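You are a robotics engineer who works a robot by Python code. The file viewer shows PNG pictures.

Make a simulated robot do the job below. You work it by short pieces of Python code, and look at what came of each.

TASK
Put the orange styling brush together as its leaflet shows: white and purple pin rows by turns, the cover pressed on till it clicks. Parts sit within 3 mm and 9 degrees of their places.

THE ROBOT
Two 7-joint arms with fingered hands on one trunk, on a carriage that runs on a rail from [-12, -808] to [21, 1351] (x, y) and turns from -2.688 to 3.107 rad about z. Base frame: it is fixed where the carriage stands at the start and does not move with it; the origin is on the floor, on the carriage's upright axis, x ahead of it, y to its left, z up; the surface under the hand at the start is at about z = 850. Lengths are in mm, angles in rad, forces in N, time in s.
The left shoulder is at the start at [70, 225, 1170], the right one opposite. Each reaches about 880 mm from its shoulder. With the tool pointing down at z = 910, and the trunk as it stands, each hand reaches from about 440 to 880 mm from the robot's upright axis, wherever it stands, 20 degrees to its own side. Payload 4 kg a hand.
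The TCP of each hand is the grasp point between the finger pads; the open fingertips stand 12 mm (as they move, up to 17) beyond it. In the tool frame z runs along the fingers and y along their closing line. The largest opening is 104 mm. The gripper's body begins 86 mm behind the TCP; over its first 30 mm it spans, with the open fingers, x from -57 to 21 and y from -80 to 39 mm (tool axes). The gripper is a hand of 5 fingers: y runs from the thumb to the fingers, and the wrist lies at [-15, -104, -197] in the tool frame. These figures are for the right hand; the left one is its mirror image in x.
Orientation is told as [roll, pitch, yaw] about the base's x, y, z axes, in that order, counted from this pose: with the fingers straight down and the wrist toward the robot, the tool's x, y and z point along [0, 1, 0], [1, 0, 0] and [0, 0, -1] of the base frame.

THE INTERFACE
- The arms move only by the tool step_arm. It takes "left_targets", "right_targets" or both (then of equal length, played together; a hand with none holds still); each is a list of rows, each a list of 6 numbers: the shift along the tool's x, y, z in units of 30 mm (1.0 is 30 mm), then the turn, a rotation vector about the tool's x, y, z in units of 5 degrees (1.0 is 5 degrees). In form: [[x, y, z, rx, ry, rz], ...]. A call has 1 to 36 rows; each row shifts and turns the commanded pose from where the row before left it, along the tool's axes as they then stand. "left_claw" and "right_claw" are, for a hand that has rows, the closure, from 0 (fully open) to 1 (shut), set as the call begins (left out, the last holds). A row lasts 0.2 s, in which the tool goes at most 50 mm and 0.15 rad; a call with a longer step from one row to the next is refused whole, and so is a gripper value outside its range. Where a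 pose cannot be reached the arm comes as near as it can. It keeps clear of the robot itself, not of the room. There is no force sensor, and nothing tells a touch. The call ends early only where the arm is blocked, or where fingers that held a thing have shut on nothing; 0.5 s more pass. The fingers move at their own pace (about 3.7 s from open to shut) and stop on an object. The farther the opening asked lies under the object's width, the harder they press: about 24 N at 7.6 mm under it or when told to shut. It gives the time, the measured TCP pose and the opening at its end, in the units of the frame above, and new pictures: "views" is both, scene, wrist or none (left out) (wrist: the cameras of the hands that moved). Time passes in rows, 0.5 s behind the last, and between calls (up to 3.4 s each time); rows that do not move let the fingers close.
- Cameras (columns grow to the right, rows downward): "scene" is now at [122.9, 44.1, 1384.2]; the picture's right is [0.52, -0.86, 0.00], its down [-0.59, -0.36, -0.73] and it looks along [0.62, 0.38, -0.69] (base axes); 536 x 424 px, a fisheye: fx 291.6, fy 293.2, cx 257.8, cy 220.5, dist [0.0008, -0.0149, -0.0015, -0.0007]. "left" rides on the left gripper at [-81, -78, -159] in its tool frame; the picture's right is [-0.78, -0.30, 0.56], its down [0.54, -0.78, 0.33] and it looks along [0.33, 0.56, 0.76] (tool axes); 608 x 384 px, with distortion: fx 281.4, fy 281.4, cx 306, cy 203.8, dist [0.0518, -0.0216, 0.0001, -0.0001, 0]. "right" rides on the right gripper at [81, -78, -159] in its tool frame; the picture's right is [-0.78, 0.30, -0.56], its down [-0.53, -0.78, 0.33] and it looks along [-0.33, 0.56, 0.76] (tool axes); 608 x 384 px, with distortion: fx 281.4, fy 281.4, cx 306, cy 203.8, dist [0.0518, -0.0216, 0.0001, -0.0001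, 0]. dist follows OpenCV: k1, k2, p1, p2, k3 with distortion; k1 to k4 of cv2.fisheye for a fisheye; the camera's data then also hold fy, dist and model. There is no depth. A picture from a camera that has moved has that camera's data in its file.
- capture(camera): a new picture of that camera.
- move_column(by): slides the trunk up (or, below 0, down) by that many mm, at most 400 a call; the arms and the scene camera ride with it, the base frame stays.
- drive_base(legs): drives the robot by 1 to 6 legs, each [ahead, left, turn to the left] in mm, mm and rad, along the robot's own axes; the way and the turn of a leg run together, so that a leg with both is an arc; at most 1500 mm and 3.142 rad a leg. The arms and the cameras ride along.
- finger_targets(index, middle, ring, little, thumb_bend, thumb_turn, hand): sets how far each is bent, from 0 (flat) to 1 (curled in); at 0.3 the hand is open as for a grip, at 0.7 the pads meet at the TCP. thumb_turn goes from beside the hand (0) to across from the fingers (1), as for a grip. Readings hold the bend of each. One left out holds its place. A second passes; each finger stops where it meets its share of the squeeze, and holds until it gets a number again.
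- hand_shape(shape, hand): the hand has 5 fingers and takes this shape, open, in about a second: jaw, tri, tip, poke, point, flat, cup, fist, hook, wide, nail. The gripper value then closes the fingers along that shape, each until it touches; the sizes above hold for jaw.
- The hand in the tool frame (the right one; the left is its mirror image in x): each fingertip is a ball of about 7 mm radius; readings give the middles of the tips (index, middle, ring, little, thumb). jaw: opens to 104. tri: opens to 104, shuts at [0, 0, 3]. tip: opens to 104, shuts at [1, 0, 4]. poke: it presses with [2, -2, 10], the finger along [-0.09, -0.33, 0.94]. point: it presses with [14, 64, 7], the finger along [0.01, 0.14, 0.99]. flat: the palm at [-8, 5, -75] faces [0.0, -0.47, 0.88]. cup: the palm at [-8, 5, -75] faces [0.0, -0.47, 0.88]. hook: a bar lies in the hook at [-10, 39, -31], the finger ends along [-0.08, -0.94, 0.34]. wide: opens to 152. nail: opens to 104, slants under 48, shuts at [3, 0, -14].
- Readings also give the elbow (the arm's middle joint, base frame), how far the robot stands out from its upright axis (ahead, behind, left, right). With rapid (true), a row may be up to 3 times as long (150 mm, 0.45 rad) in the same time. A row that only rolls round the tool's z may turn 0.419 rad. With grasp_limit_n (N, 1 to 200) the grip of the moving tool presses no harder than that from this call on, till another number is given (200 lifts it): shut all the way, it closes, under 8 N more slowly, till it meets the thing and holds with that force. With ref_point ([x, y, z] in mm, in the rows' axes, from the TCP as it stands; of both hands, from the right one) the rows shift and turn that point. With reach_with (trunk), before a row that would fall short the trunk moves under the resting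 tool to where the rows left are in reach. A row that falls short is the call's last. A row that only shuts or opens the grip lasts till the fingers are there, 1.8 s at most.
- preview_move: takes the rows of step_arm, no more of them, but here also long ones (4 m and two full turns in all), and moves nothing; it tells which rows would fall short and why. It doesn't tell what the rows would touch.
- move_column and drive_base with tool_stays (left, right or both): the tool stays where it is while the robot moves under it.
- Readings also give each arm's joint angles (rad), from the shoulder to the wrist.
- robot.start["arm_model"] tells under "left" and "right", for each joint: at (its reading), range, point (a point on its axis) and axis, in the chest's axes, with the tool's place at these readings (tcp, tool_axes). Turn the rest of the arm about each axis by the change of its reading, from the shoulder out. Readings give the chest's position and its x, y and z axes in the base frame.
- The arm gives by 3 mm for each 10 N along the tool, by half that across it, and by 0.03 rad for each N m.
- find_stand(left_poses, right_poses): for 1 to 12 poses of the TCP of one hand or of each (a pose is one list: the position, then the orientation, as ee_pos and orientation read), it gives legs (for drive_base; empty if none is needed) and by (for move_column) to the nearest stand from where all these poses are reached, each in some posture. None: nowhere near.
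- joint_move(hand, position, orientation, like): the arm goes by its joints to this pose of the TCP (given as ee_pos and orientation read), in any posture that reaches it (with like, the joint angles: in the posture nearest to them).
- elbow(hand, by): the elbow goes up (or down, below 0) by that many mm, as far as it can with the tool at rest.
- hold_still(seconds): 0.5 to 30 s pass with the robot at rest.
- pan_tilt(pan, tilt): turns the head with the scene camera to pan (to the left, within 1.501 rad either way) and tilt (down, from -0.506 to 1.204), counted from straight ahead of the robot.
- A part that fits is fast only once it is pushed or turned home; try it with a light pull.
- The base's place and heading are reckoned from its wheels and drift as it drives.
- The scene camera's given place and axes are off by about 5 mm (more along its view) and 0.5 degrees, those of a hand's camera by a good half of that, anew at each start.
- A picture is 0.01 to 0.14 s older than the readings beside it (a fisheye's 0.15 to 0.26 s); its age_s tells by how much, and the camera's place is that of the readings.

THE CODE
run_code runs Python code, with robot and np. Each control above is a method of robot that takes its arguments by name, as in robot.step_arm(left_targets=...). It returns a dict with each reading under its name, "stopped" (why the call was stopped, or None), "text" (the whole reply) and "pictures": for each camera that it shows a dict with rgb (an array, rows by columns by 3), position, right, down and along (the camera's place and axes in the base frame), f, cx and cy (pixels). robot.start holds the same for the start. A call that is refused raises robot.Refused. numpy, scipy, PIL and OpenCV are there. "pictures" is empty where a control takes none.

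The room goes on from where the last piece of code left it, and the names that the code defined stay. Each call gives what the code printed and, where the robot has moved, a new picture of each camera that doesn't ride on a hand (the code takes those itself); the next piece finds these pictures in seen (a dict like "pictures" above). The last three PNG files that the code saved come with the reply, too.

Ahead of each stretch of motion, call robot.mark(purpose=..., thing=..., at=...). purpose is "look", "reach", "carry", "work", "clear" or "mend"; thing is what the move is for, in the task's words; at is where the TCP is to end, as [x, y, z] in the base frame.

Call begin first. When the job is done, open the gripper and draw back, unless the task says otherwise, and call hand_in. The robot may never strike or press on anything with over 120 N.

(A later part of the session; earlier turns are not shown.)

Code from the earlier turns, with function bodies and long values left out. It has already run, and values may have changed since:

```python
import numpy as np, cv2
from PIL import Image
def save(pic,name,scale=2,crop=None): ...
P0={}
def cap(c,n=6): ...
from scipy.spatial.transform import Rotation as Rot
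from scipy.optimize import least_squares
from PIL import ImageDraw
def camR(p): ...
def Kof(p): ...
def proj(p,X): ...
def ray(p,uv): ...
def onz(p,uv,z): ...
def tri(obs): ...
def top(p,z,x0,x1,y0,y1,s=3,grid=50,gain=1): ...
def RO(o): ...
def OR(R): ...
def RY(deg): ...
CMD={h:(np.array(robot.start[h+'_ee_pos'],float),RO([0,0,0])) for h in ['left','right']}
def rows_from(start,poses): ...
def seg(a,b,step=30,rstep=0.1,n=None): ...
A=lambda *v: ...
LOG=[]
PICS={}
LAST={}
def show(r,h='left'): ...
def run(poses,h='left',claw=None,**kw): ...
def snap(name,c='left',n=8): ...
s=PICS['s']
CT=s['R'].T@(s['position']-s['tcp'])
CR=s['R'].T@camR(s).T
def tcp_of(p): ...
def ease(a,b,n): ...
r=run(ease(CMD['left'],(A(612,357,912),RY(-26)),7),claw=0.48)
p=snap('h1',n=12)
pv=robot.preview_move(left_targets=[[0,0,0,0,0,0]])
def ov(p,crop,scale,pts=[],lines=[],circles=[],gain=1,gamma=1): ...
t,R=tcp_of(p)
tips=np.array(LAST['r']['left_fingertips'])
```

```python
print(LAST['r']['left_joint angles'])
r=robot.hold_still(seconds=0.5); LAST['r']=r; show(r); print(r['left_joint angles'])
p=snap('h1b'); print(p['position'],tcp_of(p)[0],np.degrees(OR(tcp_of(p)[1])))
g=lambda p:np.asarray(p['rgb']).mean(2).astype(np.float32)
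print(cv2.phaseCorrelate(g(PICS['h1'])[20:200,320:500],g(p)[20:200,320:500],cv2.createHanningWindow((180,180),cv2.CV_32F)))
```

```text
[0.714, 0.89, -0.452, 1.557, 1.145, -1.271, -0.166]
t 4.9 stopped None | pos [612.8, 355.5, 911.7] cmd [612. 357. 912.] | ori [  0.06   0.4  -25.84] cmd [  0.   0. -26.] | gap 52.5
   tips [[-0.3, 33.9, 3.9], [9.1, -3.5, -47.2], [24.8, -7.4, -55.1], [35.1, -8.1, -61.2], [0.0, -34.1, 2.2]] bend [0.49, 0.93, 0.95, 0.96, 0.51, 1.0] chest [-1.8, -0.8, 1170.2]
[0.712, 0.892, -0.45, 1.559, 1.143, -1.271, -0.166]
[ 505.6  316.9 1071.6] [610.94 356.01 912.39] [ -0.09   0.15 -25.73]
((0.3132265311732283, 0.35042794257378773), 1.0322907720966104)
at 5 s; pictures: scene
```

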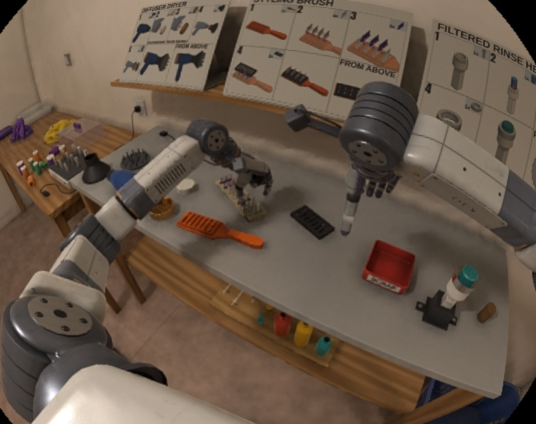

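```python
from scipy.ndimage import map_coordinates, gaussian_filter1d
def Rz(d): return Rot.from_euler('z',d,degrees=True).as_matrix()
G=dict(bx=502.3,by=461.2,bz=865.,byaw=6.8,bp=14.,bL=42.5,bW=7.,bA=49.5,bB=106.,
       hx=648.,hy=433.5,hz=858.,hyaw=-26.,hp=28.,hL=42.5,hW=7.,hA=56.,hB=203.,
       cx=663.,cy=212.5,cz=861.,cyaw=-22.,cA=57.,cB=112.,tz=850.)
def fr(G,o): return A(G[o+'x'],G[o+'y'],G[o+'z']),Rz(G[o+'yaw'])
def W(G,o,P):
    t,R=fr(G,o); return t+np.asarray(P,float)@R.T
def rect(a,b,v=0,z=0,u=0): return np.array([[u-a/2,v-b/2,z],[u+a/2,v-b/2,z],[u+a/2,v+b/2,z],[u-a/2,v+b/2,z],[u-a/2,v-b/2,z]])
def model_lines(G):
    L=[W(G,'b',rect(G['bL'],G['bW'],k*G['bp'])) for k in range(-3,4)]+[W(G,'b',rect(G['bA'],G['bB']))]
    L+=[W(G,'h',rect(G['hL'],G['hW'],k*G['hp'])) for k in range(-3,4)]+[W(G,'h',rect(G['hA'],G['hB'])),W(G,'h',rect(G['hA'],G['hB'],z=G['tz']-G['hz']))]
    L+=[W(G,'c',rect(G['cA'],G['cB'])),W(G,'c',rect(G['cA'],G['cB'],z=G['tz']-G['cz']))]
    return L
def dens(L,n=8):
    return [np.concatenate([np.linspace(l[i],l[i+1],n) for i in range(len(l)-1)]) for l in L]
h=PICS['h1'];m=PICS['m1'];s=PICS['s']
c8=lambda u,v,x0,y0,k=8:A(u/k+x0-.5,v/k+y0-.5)
c25=lambda u,v:A(u/2.5-.5,v/2.5-.5)
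print('cover',tri([(h,c8(901,86,325,30)),(m,c25(1188,42)),(s,c25(1313,46))]))
print('cover',tri([(h,c8(88,773,325,30)),(m,c25(944,199)),(s,c25(1091,146))]))
print('cover',tri([(h,c8(1266,331,325,30)),(m,c25(1252,121)),(s,c25(1343,119))]))
print('cover bottom',tri([(h,c8(330,1107,325,30)),(m,c25(984,289)),(s,c25(1108,224))]))
print('holder',tri([(h,c8(808,410,250,180)),(m,c25(930,398)),(s,c8(1115,143,295,105,9))]))
print('holder',tri([(h,c8(1035,920,250,180)),(m,c25(957,503)),(s,c8(1140,432,295,105,9))]))
print('pin tip near',tri([(h,c8(697,874,250,180)),(s,c8(968,322,295,105,9))]))
print('pin tip far',tri([(h,c8(565,514,250,180)),(m,c25(872,404)),(s,c8(960,130,295,105,9))]))
print('purple tip near',tri([(h,c8(175,825,175,300,12)),(s,c8(122,567,295,105,9))]))
ov(m,(260,140,400,250),9).save('a.png')
```

```text
cover (array([659.18, 154.73, 869.63]), [array([0.29, 0.35]), array([-0.71, -0.35]), array([0.41, 0.08])])
cover (array([743.12, 241.6 , 826.32]), [array([-0.23,  0.2 ]), array([-0.04,  0.34]), array([ 0.32, -0.39])])
cover (array([609.01, 174.56, 868.37]), [array([0.26, 0.67]), array([-0.69, -0.55]), array([0.45, 0.05])])
cover bottom (array([660.19, 273.13, 846.35]), [array([-0.91,  0.36]), array([-0.24, -0.03]), array([ 0.83, -0.02])])
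holder (array([627.63, 328.71, 858.14]), [array([-0.76, -0.07]), array([-0.76, -0.07]), array([0.98, 0.29])])
holder (array([576.44, 353.32, 859.52]), [array([ 0.  , -0.29]), array([-0.68,  0.47]), array([ 0.52, -0.15])])
pin tip near (array([593.33, 365.91, 887.73]), [array([-1.18, -0.09]), array([0.56, 0.2 ])])
pin tip far (array([626.68, 349.31, 886.53]), [array([-0.53, -0.37]), array([-0.96, -0.07]), array([0.91, 0.42])])
purple tip near (array([670.36, 518.8 , 877.83]), [array([0.51, 0.28]), array([-0.19, -0.23])])
at 5 s; pictures: a.png
```

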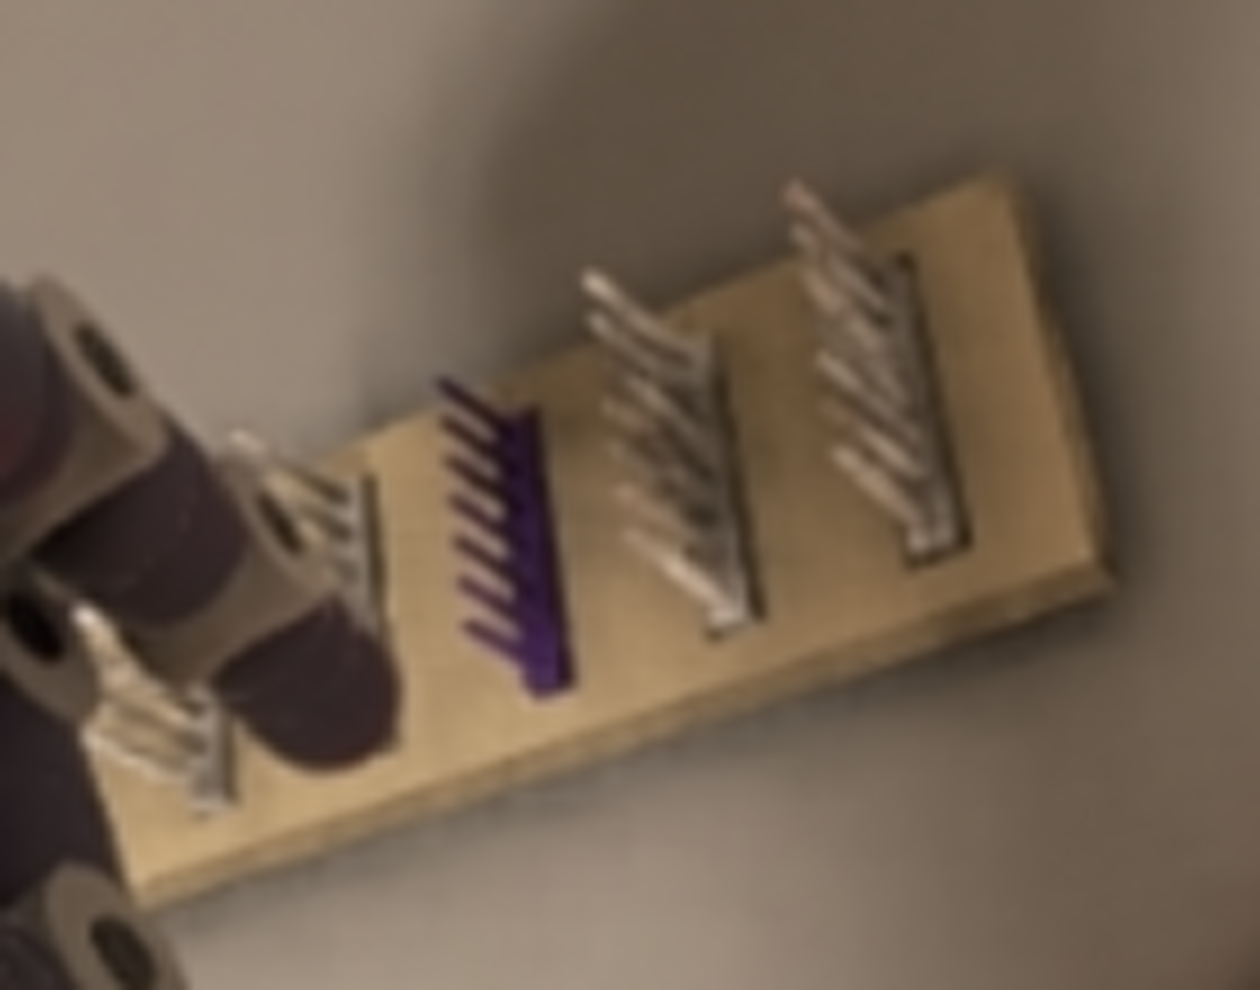

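```python
from matplotlib.path import Path as MP
```

```text
Traceback (most recent call last):
  File "code11", line 2, in <module>
    from matplotlib.path import Path as MP
ModuleNotFoundError: No module named 'matplotlib'
at 5 s; pictures: none, as the robot has not moved
```

```python
def polymask(pts,k=2.5,dil=4):
    m=np.zeros((384,608),np.uint8); cv2.fillPoly(m,[np.round(np.array(pts)/k).astype(np.int32)],1)
    return cv2.dilate(m,np.ones((2*dil+1,2*dil+1),np.uint8))>0
M_TIP=polymask([(0,690),(350,475),(480,380),(570,380),(690,430),(765,520),(765,575),(700,570),(705,650),(730,745),(850,740),(862,820),(830,845),(740,865),(680,878),(500,790),(450,960),(0,960)])
M_JAW=polymask([(0,690),(350,475),(480,380),(570,380),(700,420),(755,460),(750,500),(700,530),(650,550),(600,560),(690,660),(740,740),(840,805),(890,880),(885,935),(760,905),(500,790),(450,960),(0,960)])
PICS['s']['mask']=M_JAW
PICS['R0']=P0['right'];PICS['R0']['mask']=M_JAW[:,::-1]
def corr(p,d):
    q=dict(p); Rc=camR(p).T
    # d: shift (mm) and turn (deg) about a point 200 mm ahead of the camera, in camera axes
    dR=Rot.from_rotvec(np.radians(d[3:6])).as_matrix(); c=A(0,0,200)
    q['position']=p['position']+Rc@(d[:3]+c-dR@c); Rn=Rc@dR
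    q['right'],q['down'],q['along']=Rn.T; return q
def edges(G):
    # name -> (a,b,inside point, channel, polarity(outside-inside))
    E={}
    def addrect(n,o,P,ch,pol,sides=range(4)):
        Pw=W(G,o,P); c=Pw[:4].mean(0)
        for i in sides: E[n+'_%d'%i]=(Pw[i],Pw[i+1],c,ch,pol)
    for k in range(-3,4): addrect('bs%d'%k,'b',rect(G['bL'],G['bW'],k*G['bp']),'r',1)
    addrect('bb','b',rect(G['bA'],G['bB']),'r',-1,[0,3])
    for k in range(-3,4): addrect('hs%d'%k,'h',rect(G['hL'],G['hW'],k*G['hp']),'y',1,[0,3])
    addrect('ht','h',rect(G['hA'],G['hB']),'y',-1,[1,2])
    addrect('hb','h',rect(G['hA'],G['hB'],z=G['tz']-G['hz']),'y',-1,[3])
    addrect('ct','c',rect(G['cA'],G['cB']),'g',1)
    addrect('cb','c',rect(G['cA'],G['cB'],z=G['tz']-G['cz']),'g',1)
    return E
def chan(p,ch):
    a=np.asarray(p['rgb'],float)
    return {'r':a[...,0],'g':a.mean(2),'y':(a[...,0]+a[...,1])/2-1.12*a[...,2],'o':a[...,0]-a[...,1]}[ch]
def find_edges(p,q,E,rng=3,sel=None,minc=4):
    out=[];mask=p.get('mask',M_TIP);C={}
    for n,(a,b,c,ch,pol) in E.items():
        if sel and not sel(n): continue
        mid=(a+b)/2; o=mid-c; o[2]=0
        facing=np.dot(q['position']-mid,o)/np.linalg.norm(o)
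        if n.startswith('ct') and facing>-3: continue
        if n.startswith('cb') and facing<3: continue
        if ch not in C: C[ch]=chan(p,ch)
        Lp=np.linalg.norm(np.diff(proj(q,[a,b]),axis=0))
        if Lp<3 or Lp>2000: continue
        N=max(1,int((Lp-3)/2)); ts=(np.arange(N)+.5)/N*(Lp-3)/Lp+1.5/Lp
        for t in ts:
            X=a+(b-a)*t; u,u2,u3=proj(q,[X,X+(b-a)*.01,X+o*.01]); d=(u2-u)/np.linalg.norm(u2-u); nn=A(-d[1],d[0])
            if nn@(u3-u)<0: nn=-nn
            if not(4<u[0]<603 and 4<u[1]<379) or mask[int(u[1]),int(u[0])]: continue
            ss=np.arange(-rng-2,rng+2.01,.1)
            pr=np.mean([map_coordinates(C[ch],[u[1]+ss*nn[1]+w*d[1],u[0]+ss*nn[0]+w*d[0]],order=1,mode='nearest') for w in(-.7,0,.7)],0)
            gr=gaussian_filter1d(pr,6,order=1)*10*pol; gr=gr[20:-20]; i=gr.argmax()
            if i in(0,len(gr)-1) or gr[i]<minc: continue
            out.append((n,t,u+ss[20+i]*nn,nn,gr[i]))
    return out
def eres(q,E,obs):
    if not obs: return np.zeros(0)
    X=np.array([E[o[0]][0]+(E[o[0]][1]-E[o[0]][0])*o[1] for o in obs])
    return ((proj(q,X)-np.array([o[2] for o in obs]))*np.array([o[3] for o in obs])).sum(1)
def rob(r,c=.4): return np.sign(r)*np.sqrt(np.log1p((r/c)**2))*c
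D={n:np.zeros(6) for n in PICS}; MNT=np.zeros(6)
def Q(n): return corr(corr(PICS[n],D[n]),MNT) if n[0]!='R' else corr(PICS[n],D[n])
def BA(names,keys,rngs=(4,2,1.5),sp=.5,sr=.15,sels={}):
    global MNT
    for rng in rngs:
        E=edges(G); OBS={n:find_edges(PICS[n],Q(n),E,rng,sels.get(n)) for n in names}
        x0=np.r_[[G[k] for k in keys],MNT,np.concatenate([D[n] for n in names])]; nk=len(keys)
        def f(x):
            g=dict(G);g.update(zip(keys,x[:nk]));E=edges(g);mn=x[nk:nk+6];res=[mn/A(1.7,1.7,2,.25,.25,.25),(x[:nk]-x0[:nk])/20]
            for i,n in enumerate(names):
                d=x[nk+6+6*i:nk+12+6*i]; q=corr(PICS[n],d)
                if n[0]!='R': q=corr(q,mn); res.append(d/A(sp,sp,sp,sr,sr,sr))
                else: res.append(d/A(2,2,2,.3,.3,.3))
                res.append(rob(eres(q,E,OBS[n]))/.6)
            return np.concatenate(res)
        so=least_squares(f,x0); x=so.x
        G.update(zip(keys,x[:nk]));MNT=x[nk:nk+6]
        for i,n in enumerate(names): D[n]=x[nk+6+6*i:nk+12+6*i]
    sd=np.sqrt(np.diag(np.linalg.inv(so.jac.T@so.jac)))
    print({k:(round(G[k],2),round(s_,2)) for k,s_ in zip(keys,sd)}); print('mount',MNT,sd[nk:nk+6])
    for n in names: print(n,D[n],len(OBS[n]),np.median(np.abs(eres(Q(n),edges(G),OBS[n]))))
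    return OBS
np.set_printoptions(legacy='1.25')
OBS=BA(['s','m1','h1b','R0'],[k for k in G if k not in('hL','hW')])
ov(Q('h1b'),(170,30,500,384),4,lines=dens(model_lines(G)),gain=1.3).save('a.png')
ov(Q('m1'),(260,10,510,384),4,lines=dens(model_lines(G)),gain=1.3).save('b.png')
```

```text
{'bx': (501.02, 1.62), 'by': (460.65, 1.53), 'bz': (865.21, 2.04), 'byaw': (6.66, 0.2), 'bp': (14.07, 0.06), 'bL': (42.71, 0.39), 'bW': (6.89, 0.08), 'bA': (50.63, 0.42), 'bB': (106.84, 0.48), 'hx': (645.73, 1.8), 'hy': (432.71, 1.52), 'hz': (863.91, 1.9), 'hyaw': (-26.85, 0.19), 'hp': (28.26, 0.12), 'hA': (55.53, 0.34), 'hB': (202.95, 1.12), 'cx': (659.32, 1.72), 'cy': (211.45, 1.27), 'cz': (863.53, 1.97), 'cyaw': (-22.22, 0.21), 'cA': (57.08, 0.59), 'cB': (112.92, 0.51), 'tz': (853.83, 1.9)}
mount [-0.49  0.22 -1.66  0.07  0.15  0.01] [1.32 1.3  1.53 0.15 0.14 0.15]
s [ 0.2   0.06 -0.28  0.02  0.05  0.02] 528 0.0989673303512261
m1 [-0.04 -0.02  0.21  0.04  0.01 -0.1 ] 538 0.09883459122001786
h1b [-0.2  -0.01 -0.04 -0.03 -0.01  0.08] 294 0.0984953855733827
R0 [-1.64  0.11  0.75 -0.29 -0.02  0.04] 199 0.09677311154219347
at 5 s; pictures: a.png, b.png
```

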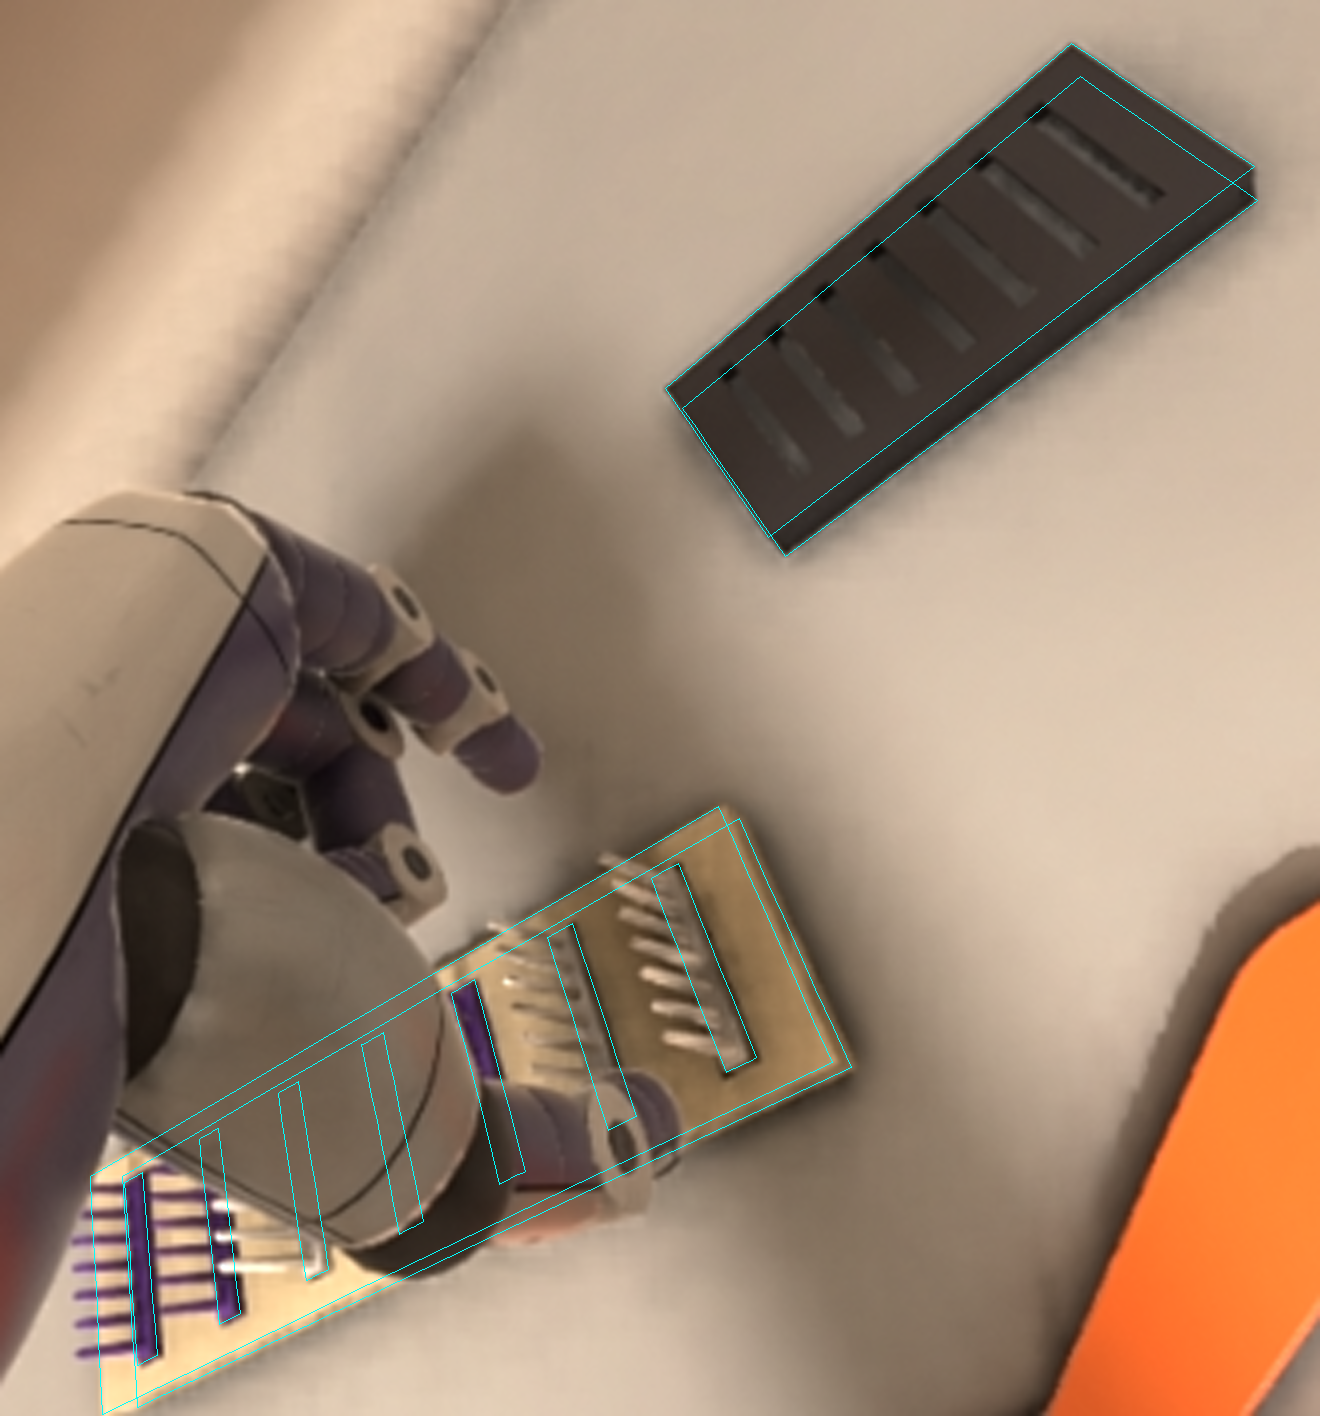

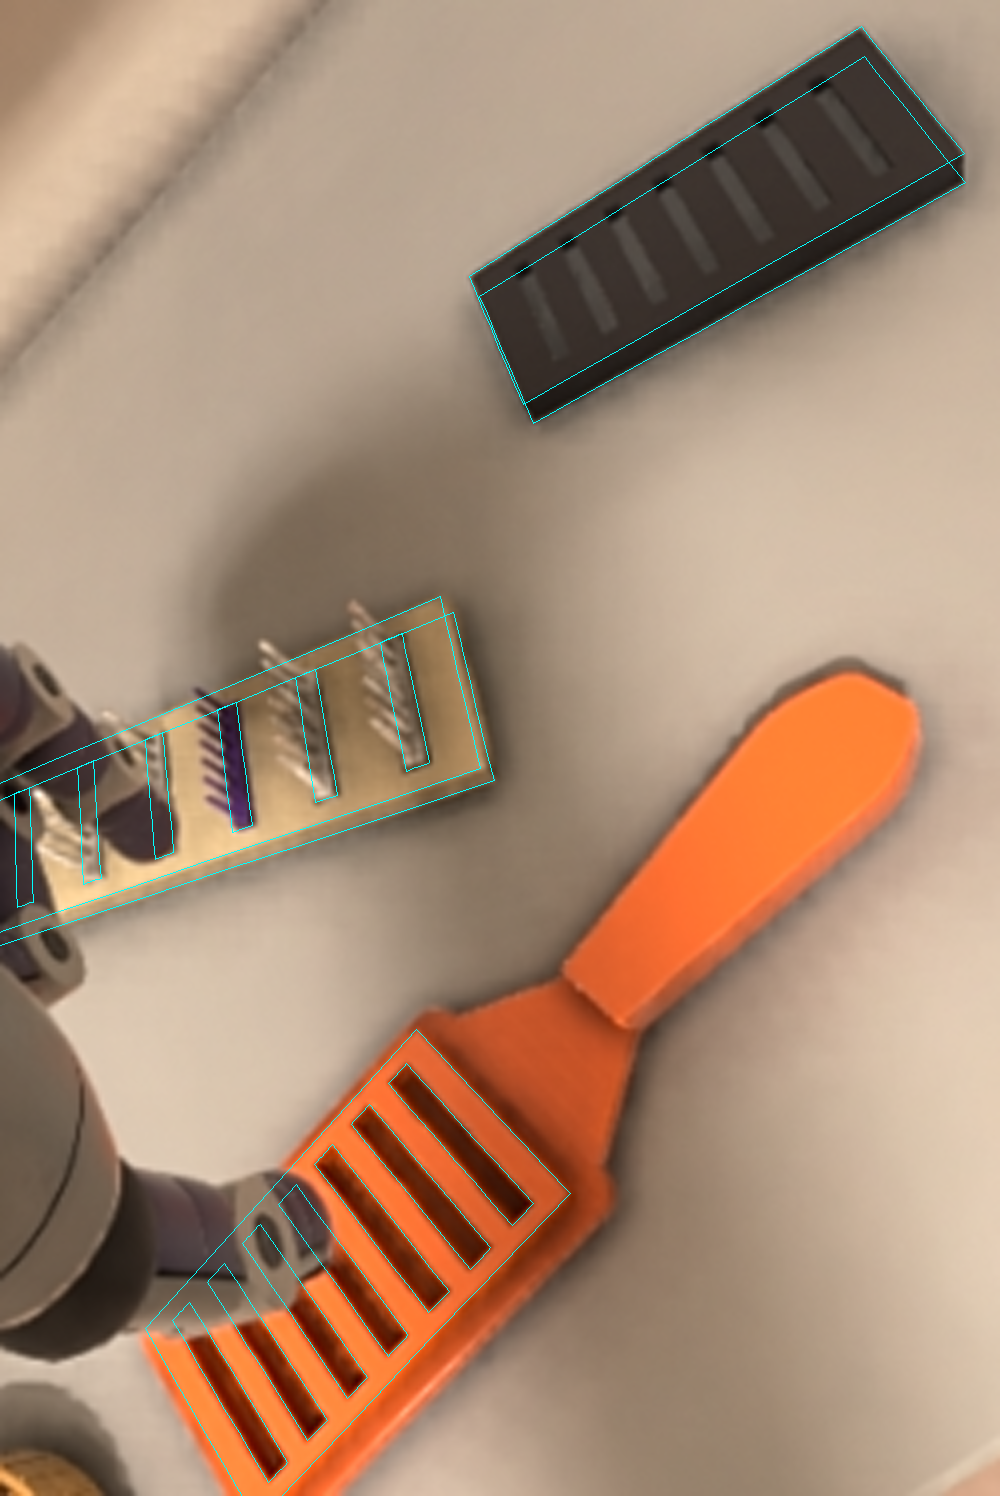

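```python
def hcat(ims):
    o=Image.new('RGB',(sum(i.width for i in ims),max(i.height for i in ims)));x=0
    for i in ims:o.paste(i,(x,0));x+=i.width
    return o
def vcat(ims):
    o=Image.new('RGB',(max(i.width for i in ims),sum(i.height for i in ims)));y=0
    for i in ims:o.paste(i,(0,y));y+=i.height
    return o
def around(q,X,hw,scale,**k):
    u=np.round(proj(q,np.array(X,float))).astype(int); u=np.clip(u,hw,[608-hw,384-hw]); return ov(q,(u[0]-hw,u[1]-hw,u[0]+hw,u[1]+hw),scale,**k)
rowsI=[]
for i in (0,4):
    ims=[]
    for n in ['s','m1','h1b']:
        p=PICS[n]; t,R=tcp_of(p); X=t+R@np.array(p['r']['left_fingertips'][i]); q=corr(p,A(.8,-1.7,0,0,0,0))
        ims.append(around(q,X,22,11,circles=[(X,7)],gain=1.5,gamma=.8))
    rowsI.append(hcat(ims))
vcat(rowsI).save('a.png')
OBS=BA(['s','m1','h1b','R0'],[k for k in G],rngs=(2.5,1.5),sp=.3,sr=.08)
q=Q('h1b')
hcat([ov(q,(270,220,390,330),8,lines=dens(model_lines(G)),gain=1.4),ov(q,(180,305,260,384),8,lines=dens(model_lines(G)))]).save('b.png')
```

```text
{'bx': (500.63, 1.55), 'by': (460.59, 1.44), 'bz': (865.63, 1.87), 'byaw': (6.63, 0.19), 'bp': (14.06, 0.05), 'bL': (42.63, 0.38), 'bW': (6.88, 0.08), 'bA': (50.56, 0.41), 'bB': (106.74, 0.4), 'hx': (645.31, 3.47), 'hy': (432.38, 6.11), 'hz': (863.83, 1.77), 'hyaw': (-26.86, 0.18), 'hp': (28.23, 0.11), 'hL': (42.44, 0.53), 'hW': (6.35, 13.34), 'hA': (55.51, 0.32), 'hB': (203.41, 13.36), 'cx': (658.98, 1.61), 'cy': (211.43, 1.19), 'cz': (863.45, 1.87), 'cyaw': (-22.23, 0.2), 'cA': (57.05, 0.57), 'cB': (112.94, 0.46), 'tz': (853.73, 1.81)}
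mount [-0.44  0.36 -1.75  0.07  0.2   0.03] [1.27 1.26 1.51 0.14 0.12 0.14]
s [ 0.1   0.02 -0.12  0.01  0.04  0.02] 529 0.10001273676708704
m1 [-0.05 -0.04  0.1   0.01 -0.01 -0.09] 538 0.09939691665766365
h1b [-0.07  0.03 -0.02 -0.02 -0.01  0.07] 295 0.09707755300178122
R0 [-1.61  0.39  0.61 -0.32 -0.06  0.05] 199 0.09939115241793686
at 5 s; pictures: a.png, b.png
```

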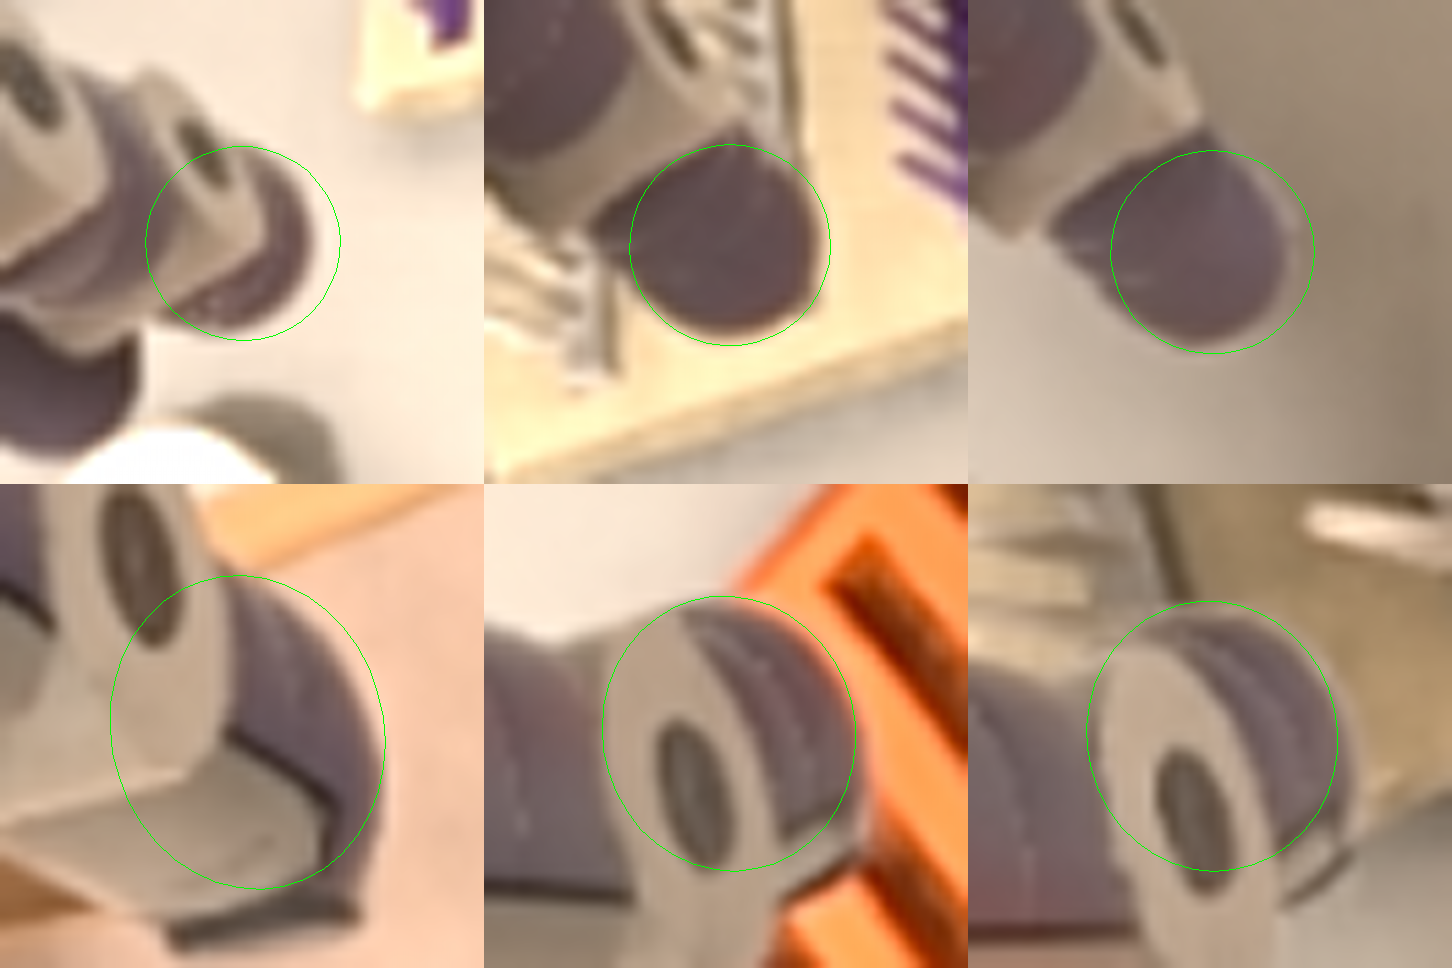

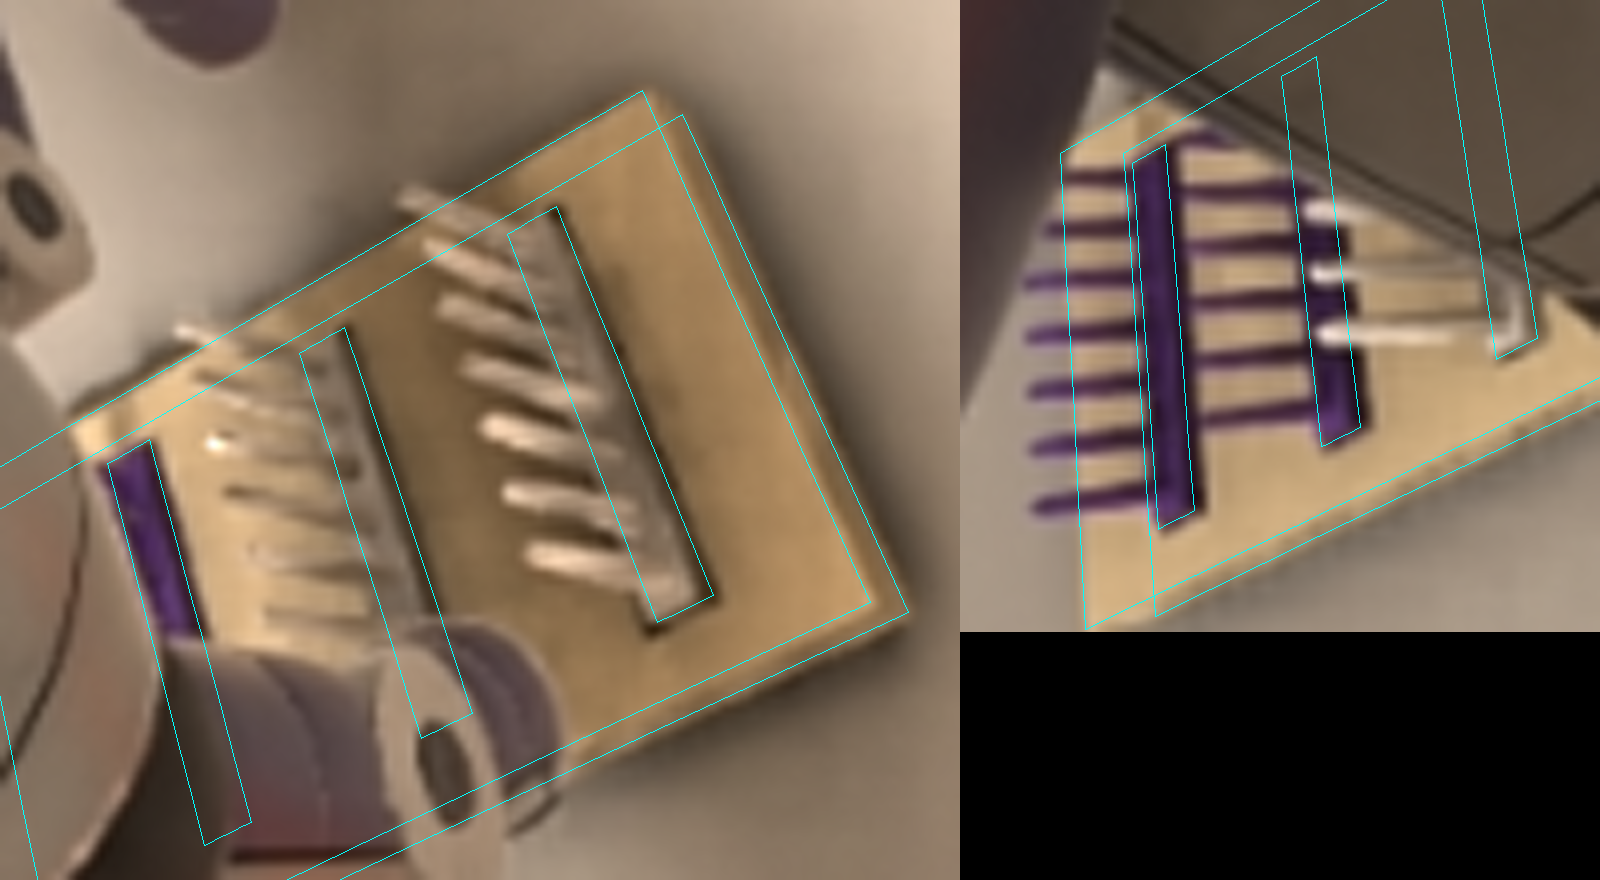

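```python
_e=edges
def edges(G):
    E=_e(G)
    for n in list(E):
        if n.startswith('hs'): E[n]=E[n][:3]+('r',1)
    return E
MP0=A(.7,-1.8,0,0,0,0); MPS=A(.4,.4,1.7,.25,.25,.25)
def BA(names,keys,rngs=(4,2,1.5),sp=.3,sr=.08,sels={},pts=[]):
    global MNT
    for rng in rngs:
        E=edges(G); OBS={n:find_edges(PICS[n],Q(n),E,rng,sels.get(n)) for n in names}
        x0=np.r_[[G[k] for k in keys],MNT,np.concatenate([D[n] for n in names])]; nk=len(keys)
        def f(x):
            g=dict(G);g.update(zip(keys,x[:nk]));E=edges(g);mn=x[nk:nk+6];res=[(mn-MP0)/MPS,(x[:nk]-x0[:nk])/20]
            for i,n in enumerate(names):
                d=x[nk+6+6*i:nk+12+6*i]; q=corr(PICS[n],d)
                if n[0]!='R': q=corr(q,mn); res.append(d/A(sp,sp,sp,sr,sr,sr))
                else: res.append(d/A(2,2,2,.3,.3,.3))
                res.append(rob(eres(q,E,OBS[n]))/.6)
                for nn,fn,uv in pts:
                    if nn==n: res.append((proj(q,fn(g))-uv)/.3)
            return np.concatenate(res)
        so=least_squares(f,x0); x=so.x
        G.update(zip(keys,x[:nk]));MNT=x[nk:nk+6]
        for i,n in enumerate(names): D[n]=x[nk+6+6*i:nk+12+6*i]
    sd=np.sqrt(np.diag(np.linalg.inv(so.jac.T@so.jac)))
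    print({k:(round(G[k],2),round(s_,2)) for k,s_ in zip(keys,sd)}); print('mount',MNT,sd[nk:nk+6])
    for n in names: print(n,D[n],len(OBS[n]),np.median(np.abs(eres(Q(n),edges(G),OBS[n]))))
    return OBS
hc=lambda k,a,b:(lambda g:W(g,'h',[a*g['hL']/2,k*g['hp']+b*g['hW']/2,0]))
ho=lambda a,b:(lambda g:W(g,'h',[a*g['hA']/2,b*g['hB']/2,0]))
HP=[('h1b',hc(-3,-1,1),c8(649,641,270,220)),('h1b',hc(-3,-1,-1),c8(723,600,270,220)),('h1b',hc(-3,1,-1),c8(558,201,270,220)),('h1b',hc(-2,1,-1),c8(350,323,270,220)),
    ('h1b',ho(1,-1),c8(645,90,270,220)),('h1b',ho(-1,-1),c8(874,602,270,220))]
G['hW']=8.;G['hL']=44.
OBS=BA(['s','m1','h1b','R0'],[k for k in G],rngs=(2.5,1.5,1.5),pts=HP)
q=Q('h1b')
D['h1']=D['h1b']
for nm,ob in [('near',[(Q('h1'),c8(697,874,250,180)),(Q('m1'),c8(843,457,260,140,9)),(Q('s'),c8(968,322,295,105,9)),(Q('R0'),c8(45,795,0,20,12))]),
              ('far',[(Q('h1'),c8(565,514,250,180)),(Q('m1'),c8(795,193,260,140,9)),(Q('s'),c8(960,133,295,105,9)),(Q('R0'),c8(583,722,0,20,12))]),
              ('purple',[(Q('h1'),c8(175,825,175,300,12)),(Q('s'),c8(122,567,295,105,9))])]:
    X,e=tri(ob); t,R=fr(G,'h'); print(nm,X,R.T@(X-t),e)
hcat([ov(q,(270,220,390,330),8,lines=dens(model_lines(G)),gain=1.4),ov(q,(180,305,260,384),8,lines=dens(model_lines(G)))]).save('b.png')
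```

```text
{'bx': (501.12, 1.13), 'by': (458.23, 0.67), 'bz': (866.4, 1.6), 'byaw': (6.6, 0.17), 'bp': (14.02, 0.04), 'bL': (42.47, 0.37), 'bW': (6.87, 0.08), 'bA': (50.37, 0.39), 'bB': (106.48, 0.38), 'hx': (645.33, 1.29), 'hy': (429.85, 0.61), 'hz': (863.85, 1.48), 'hyaw': (-26.84, 0.16), 'hp': (28.01, 0.08), 'hL': (43.84, 0.24), 'hW': (8.88, 0.22), 'hA': (55.57, 0.26), 'hB': (203.45, 0.66), 'cx': (658.94, 1.24), 'cy': (209.5, 0.59), 'cz': (863.82, 1.54), 'cyaw': (-22.19, 0.19), 'cA': (57.05, 0.54), 'cB': (112.7, 0.4), 'tz': (854.4, 1.49)}
mount [ 0.61 -1.73 -1.52 -0.01  0.31  0.05] [0.39 0.39 1.36 0.13 0.1  0.12]
s [ 0.13 -0.02 -0.07  0.01  0.07  0.04] 529 0.09962578187981584
m1 [-0.12  0.05  0.01  0.02  0.01 -0.09] 552 0.09915666602608661
h1b [-0.06  0.01  0.01 -0.04 -0.05  0.05] 345 0.09891582793022054
R0 [-0.4   1.58  1.99 -0.22 -0.04  0.09] 232 0.09867185030958774
near [590.9  363.15 891.47] [-18.45 -84.09  27.62] [array([0.03, 0.21]), array([-0.03, -0.33]), array([0.14, 0.28]), array([ 0.1 , -0.28])]
far [623.03 346.77 891.47] [ 17.61 -84.2   27.62] [array([0.21, 0.08]), array([-0.2 ,  0.09]), array([0.43, 0.18]), array([ 0.2 , -0.63])]
purple [667.48 513.99 881.43] [-18.22  85.08  17.58] [array([0.93, 0.52]), array([-0.34, -0.42])]
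at 5 s; pictures: b.png
```

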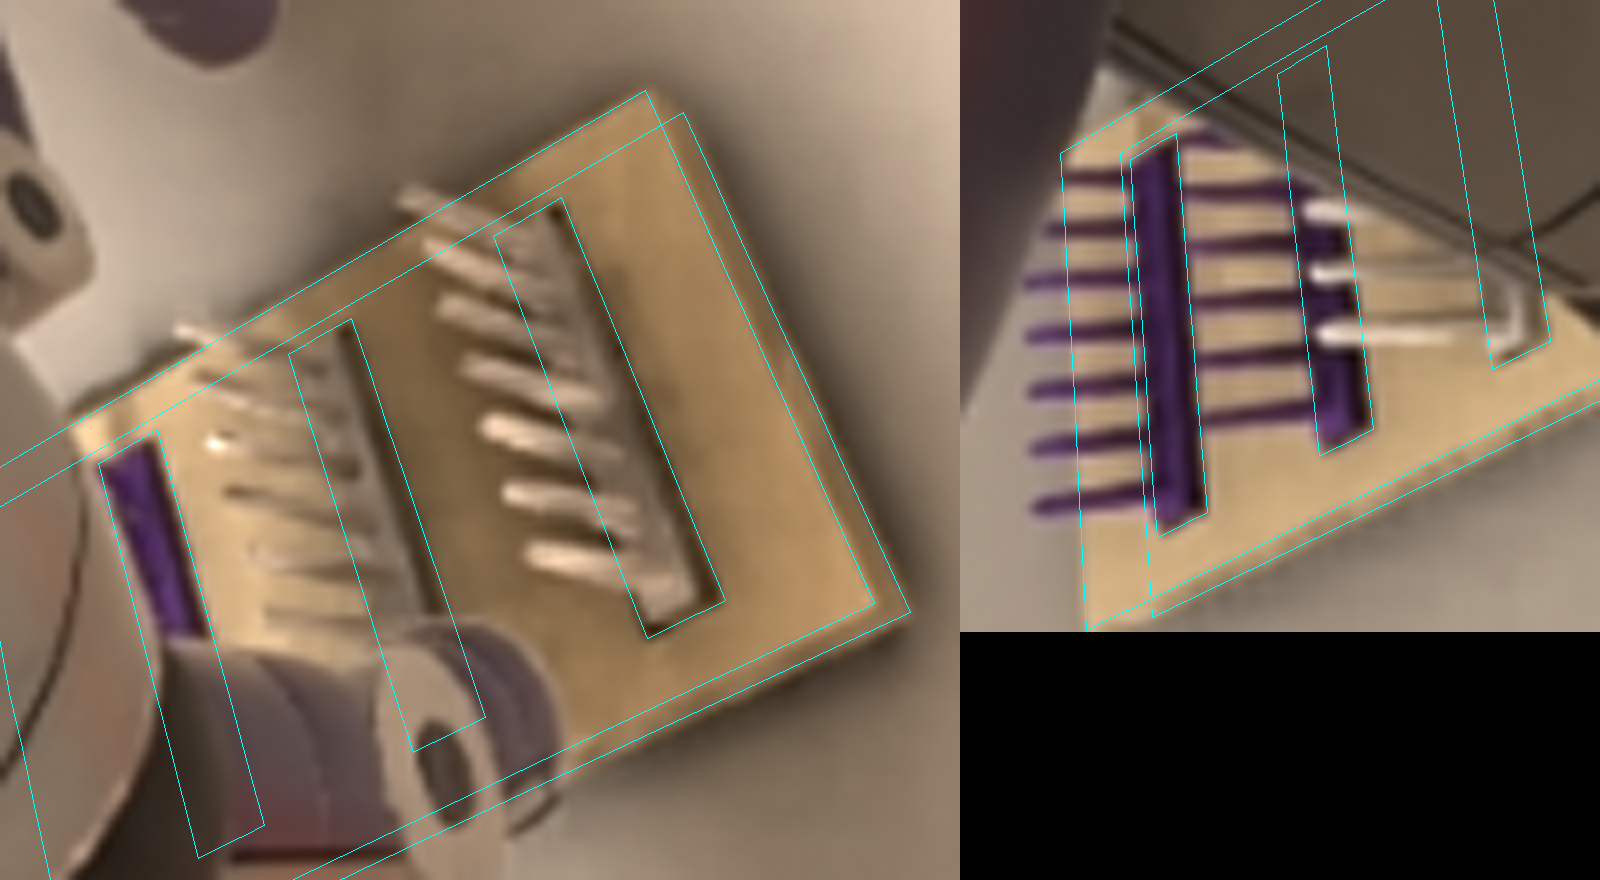

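```python
PICS['S0']=P0['scene']
pr=snap('R1','right'); D['R1']=D['R0'].copy(); print(pr['position'],PICS['R0']['position'])
t,R=tcp_of(PICS['h1b']); tips=np.array(LAST['r']['left_fingertips'])
cs=[(t+R@tips[i],7) for i in (0,4)]
a=ov(Q('R1'),(0,0,130,150),8,lines=dens(model_lines(G)),circles=cs,gain=1.5)
a.save('a.png')
```

```text
[ 433.6  171.2 1229.9] [ 433.7  171.2 1229.9]
at 5 s; pictures: a.png
```

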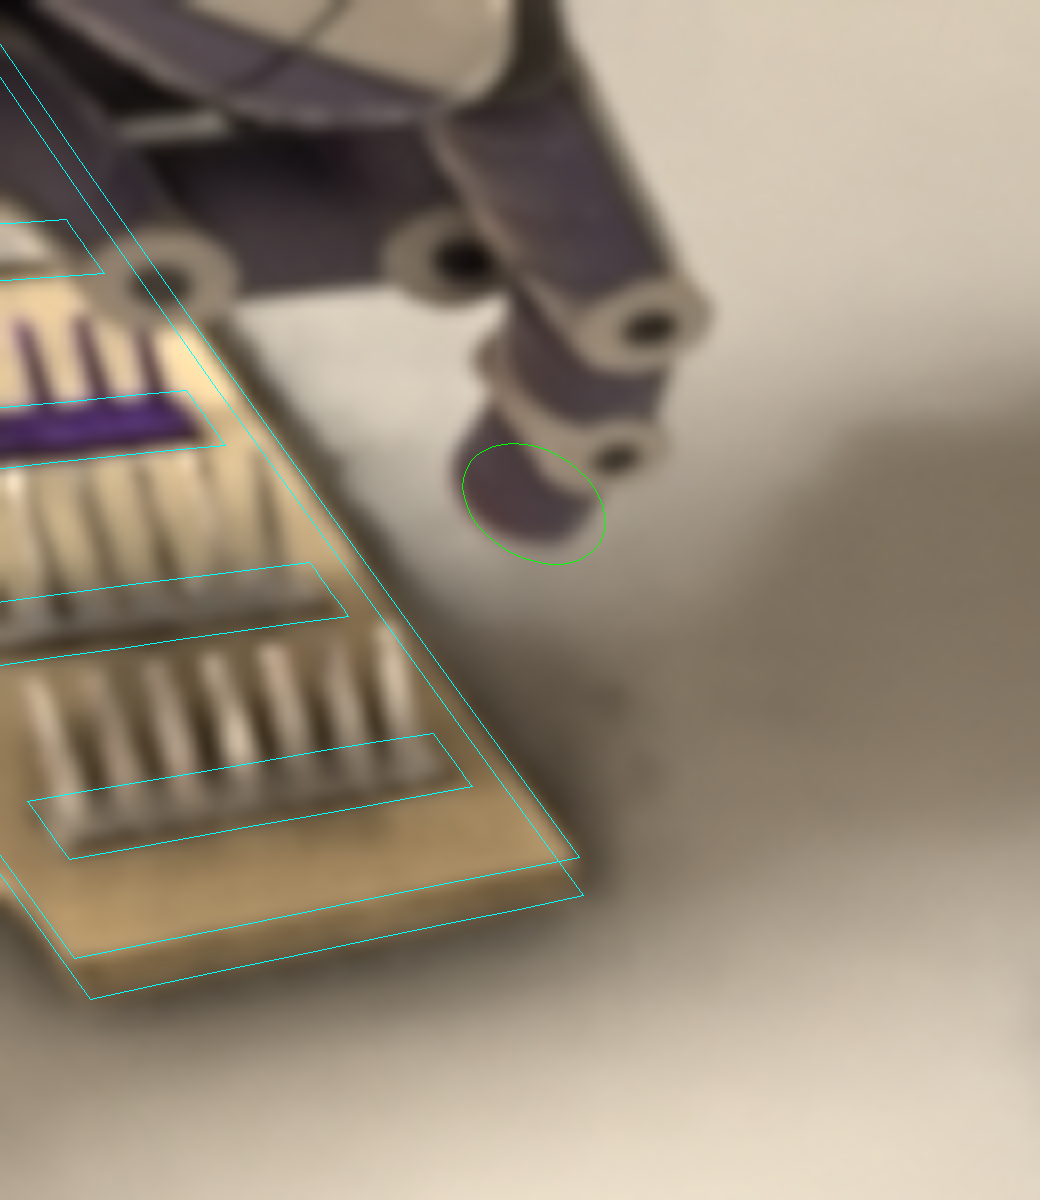

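```python
q=Q('h1b'); X=t+R@tips[0]; w=(X-q['position']); w/=np.linalg.norm(w)
ims=[around(q,X,16,14,circles=[(X,6.5)],gain=2)]
for dd in (0,1.5,3,4.5,6):
    u=np.round(proj(Q('R1'),X)).astype(int)
    ims.append(ov(Q('R1'),(u[0]-16,u[1]-16,u[0]+16,u[1]+16),14,circles=[(X-w*dd,6.5)],gain=2))
vcat([hcat(ims[:3]),hcat(ims[3:])]).save('a.png')
for nm,a,b in [('dip',(332,160),(615,460)),('pip',(178,8),(650,328)),('mid pip',(108,232),(462,261)),('mid dip',(193,527),(162,285))]:
    Xd,e=tri([(Q('h1'),c8(*a,250,180)),(Q('R1'),c8(*b,0,0))]); print(nm,R.T@(Xd-t),e)
```

```text
dip [ -9.81  38.62 -14.68] [array([0.14, 0.03]), array([ 0.01, -0.11])]
pip [-12.97  41.69 -38.88] [array([-0.43, -0.06]), array([0.02, 0.33])]
mid pip [  1.67  30.24 -34.59] [array([0.15, 0.02]), array([-0.01, -0.12])]
mid dip [  1.29   2.   -34.77] [array([0.09, 0.02]), array([-0.  , -0.06])]
at 5 s; pictures: a.png
```

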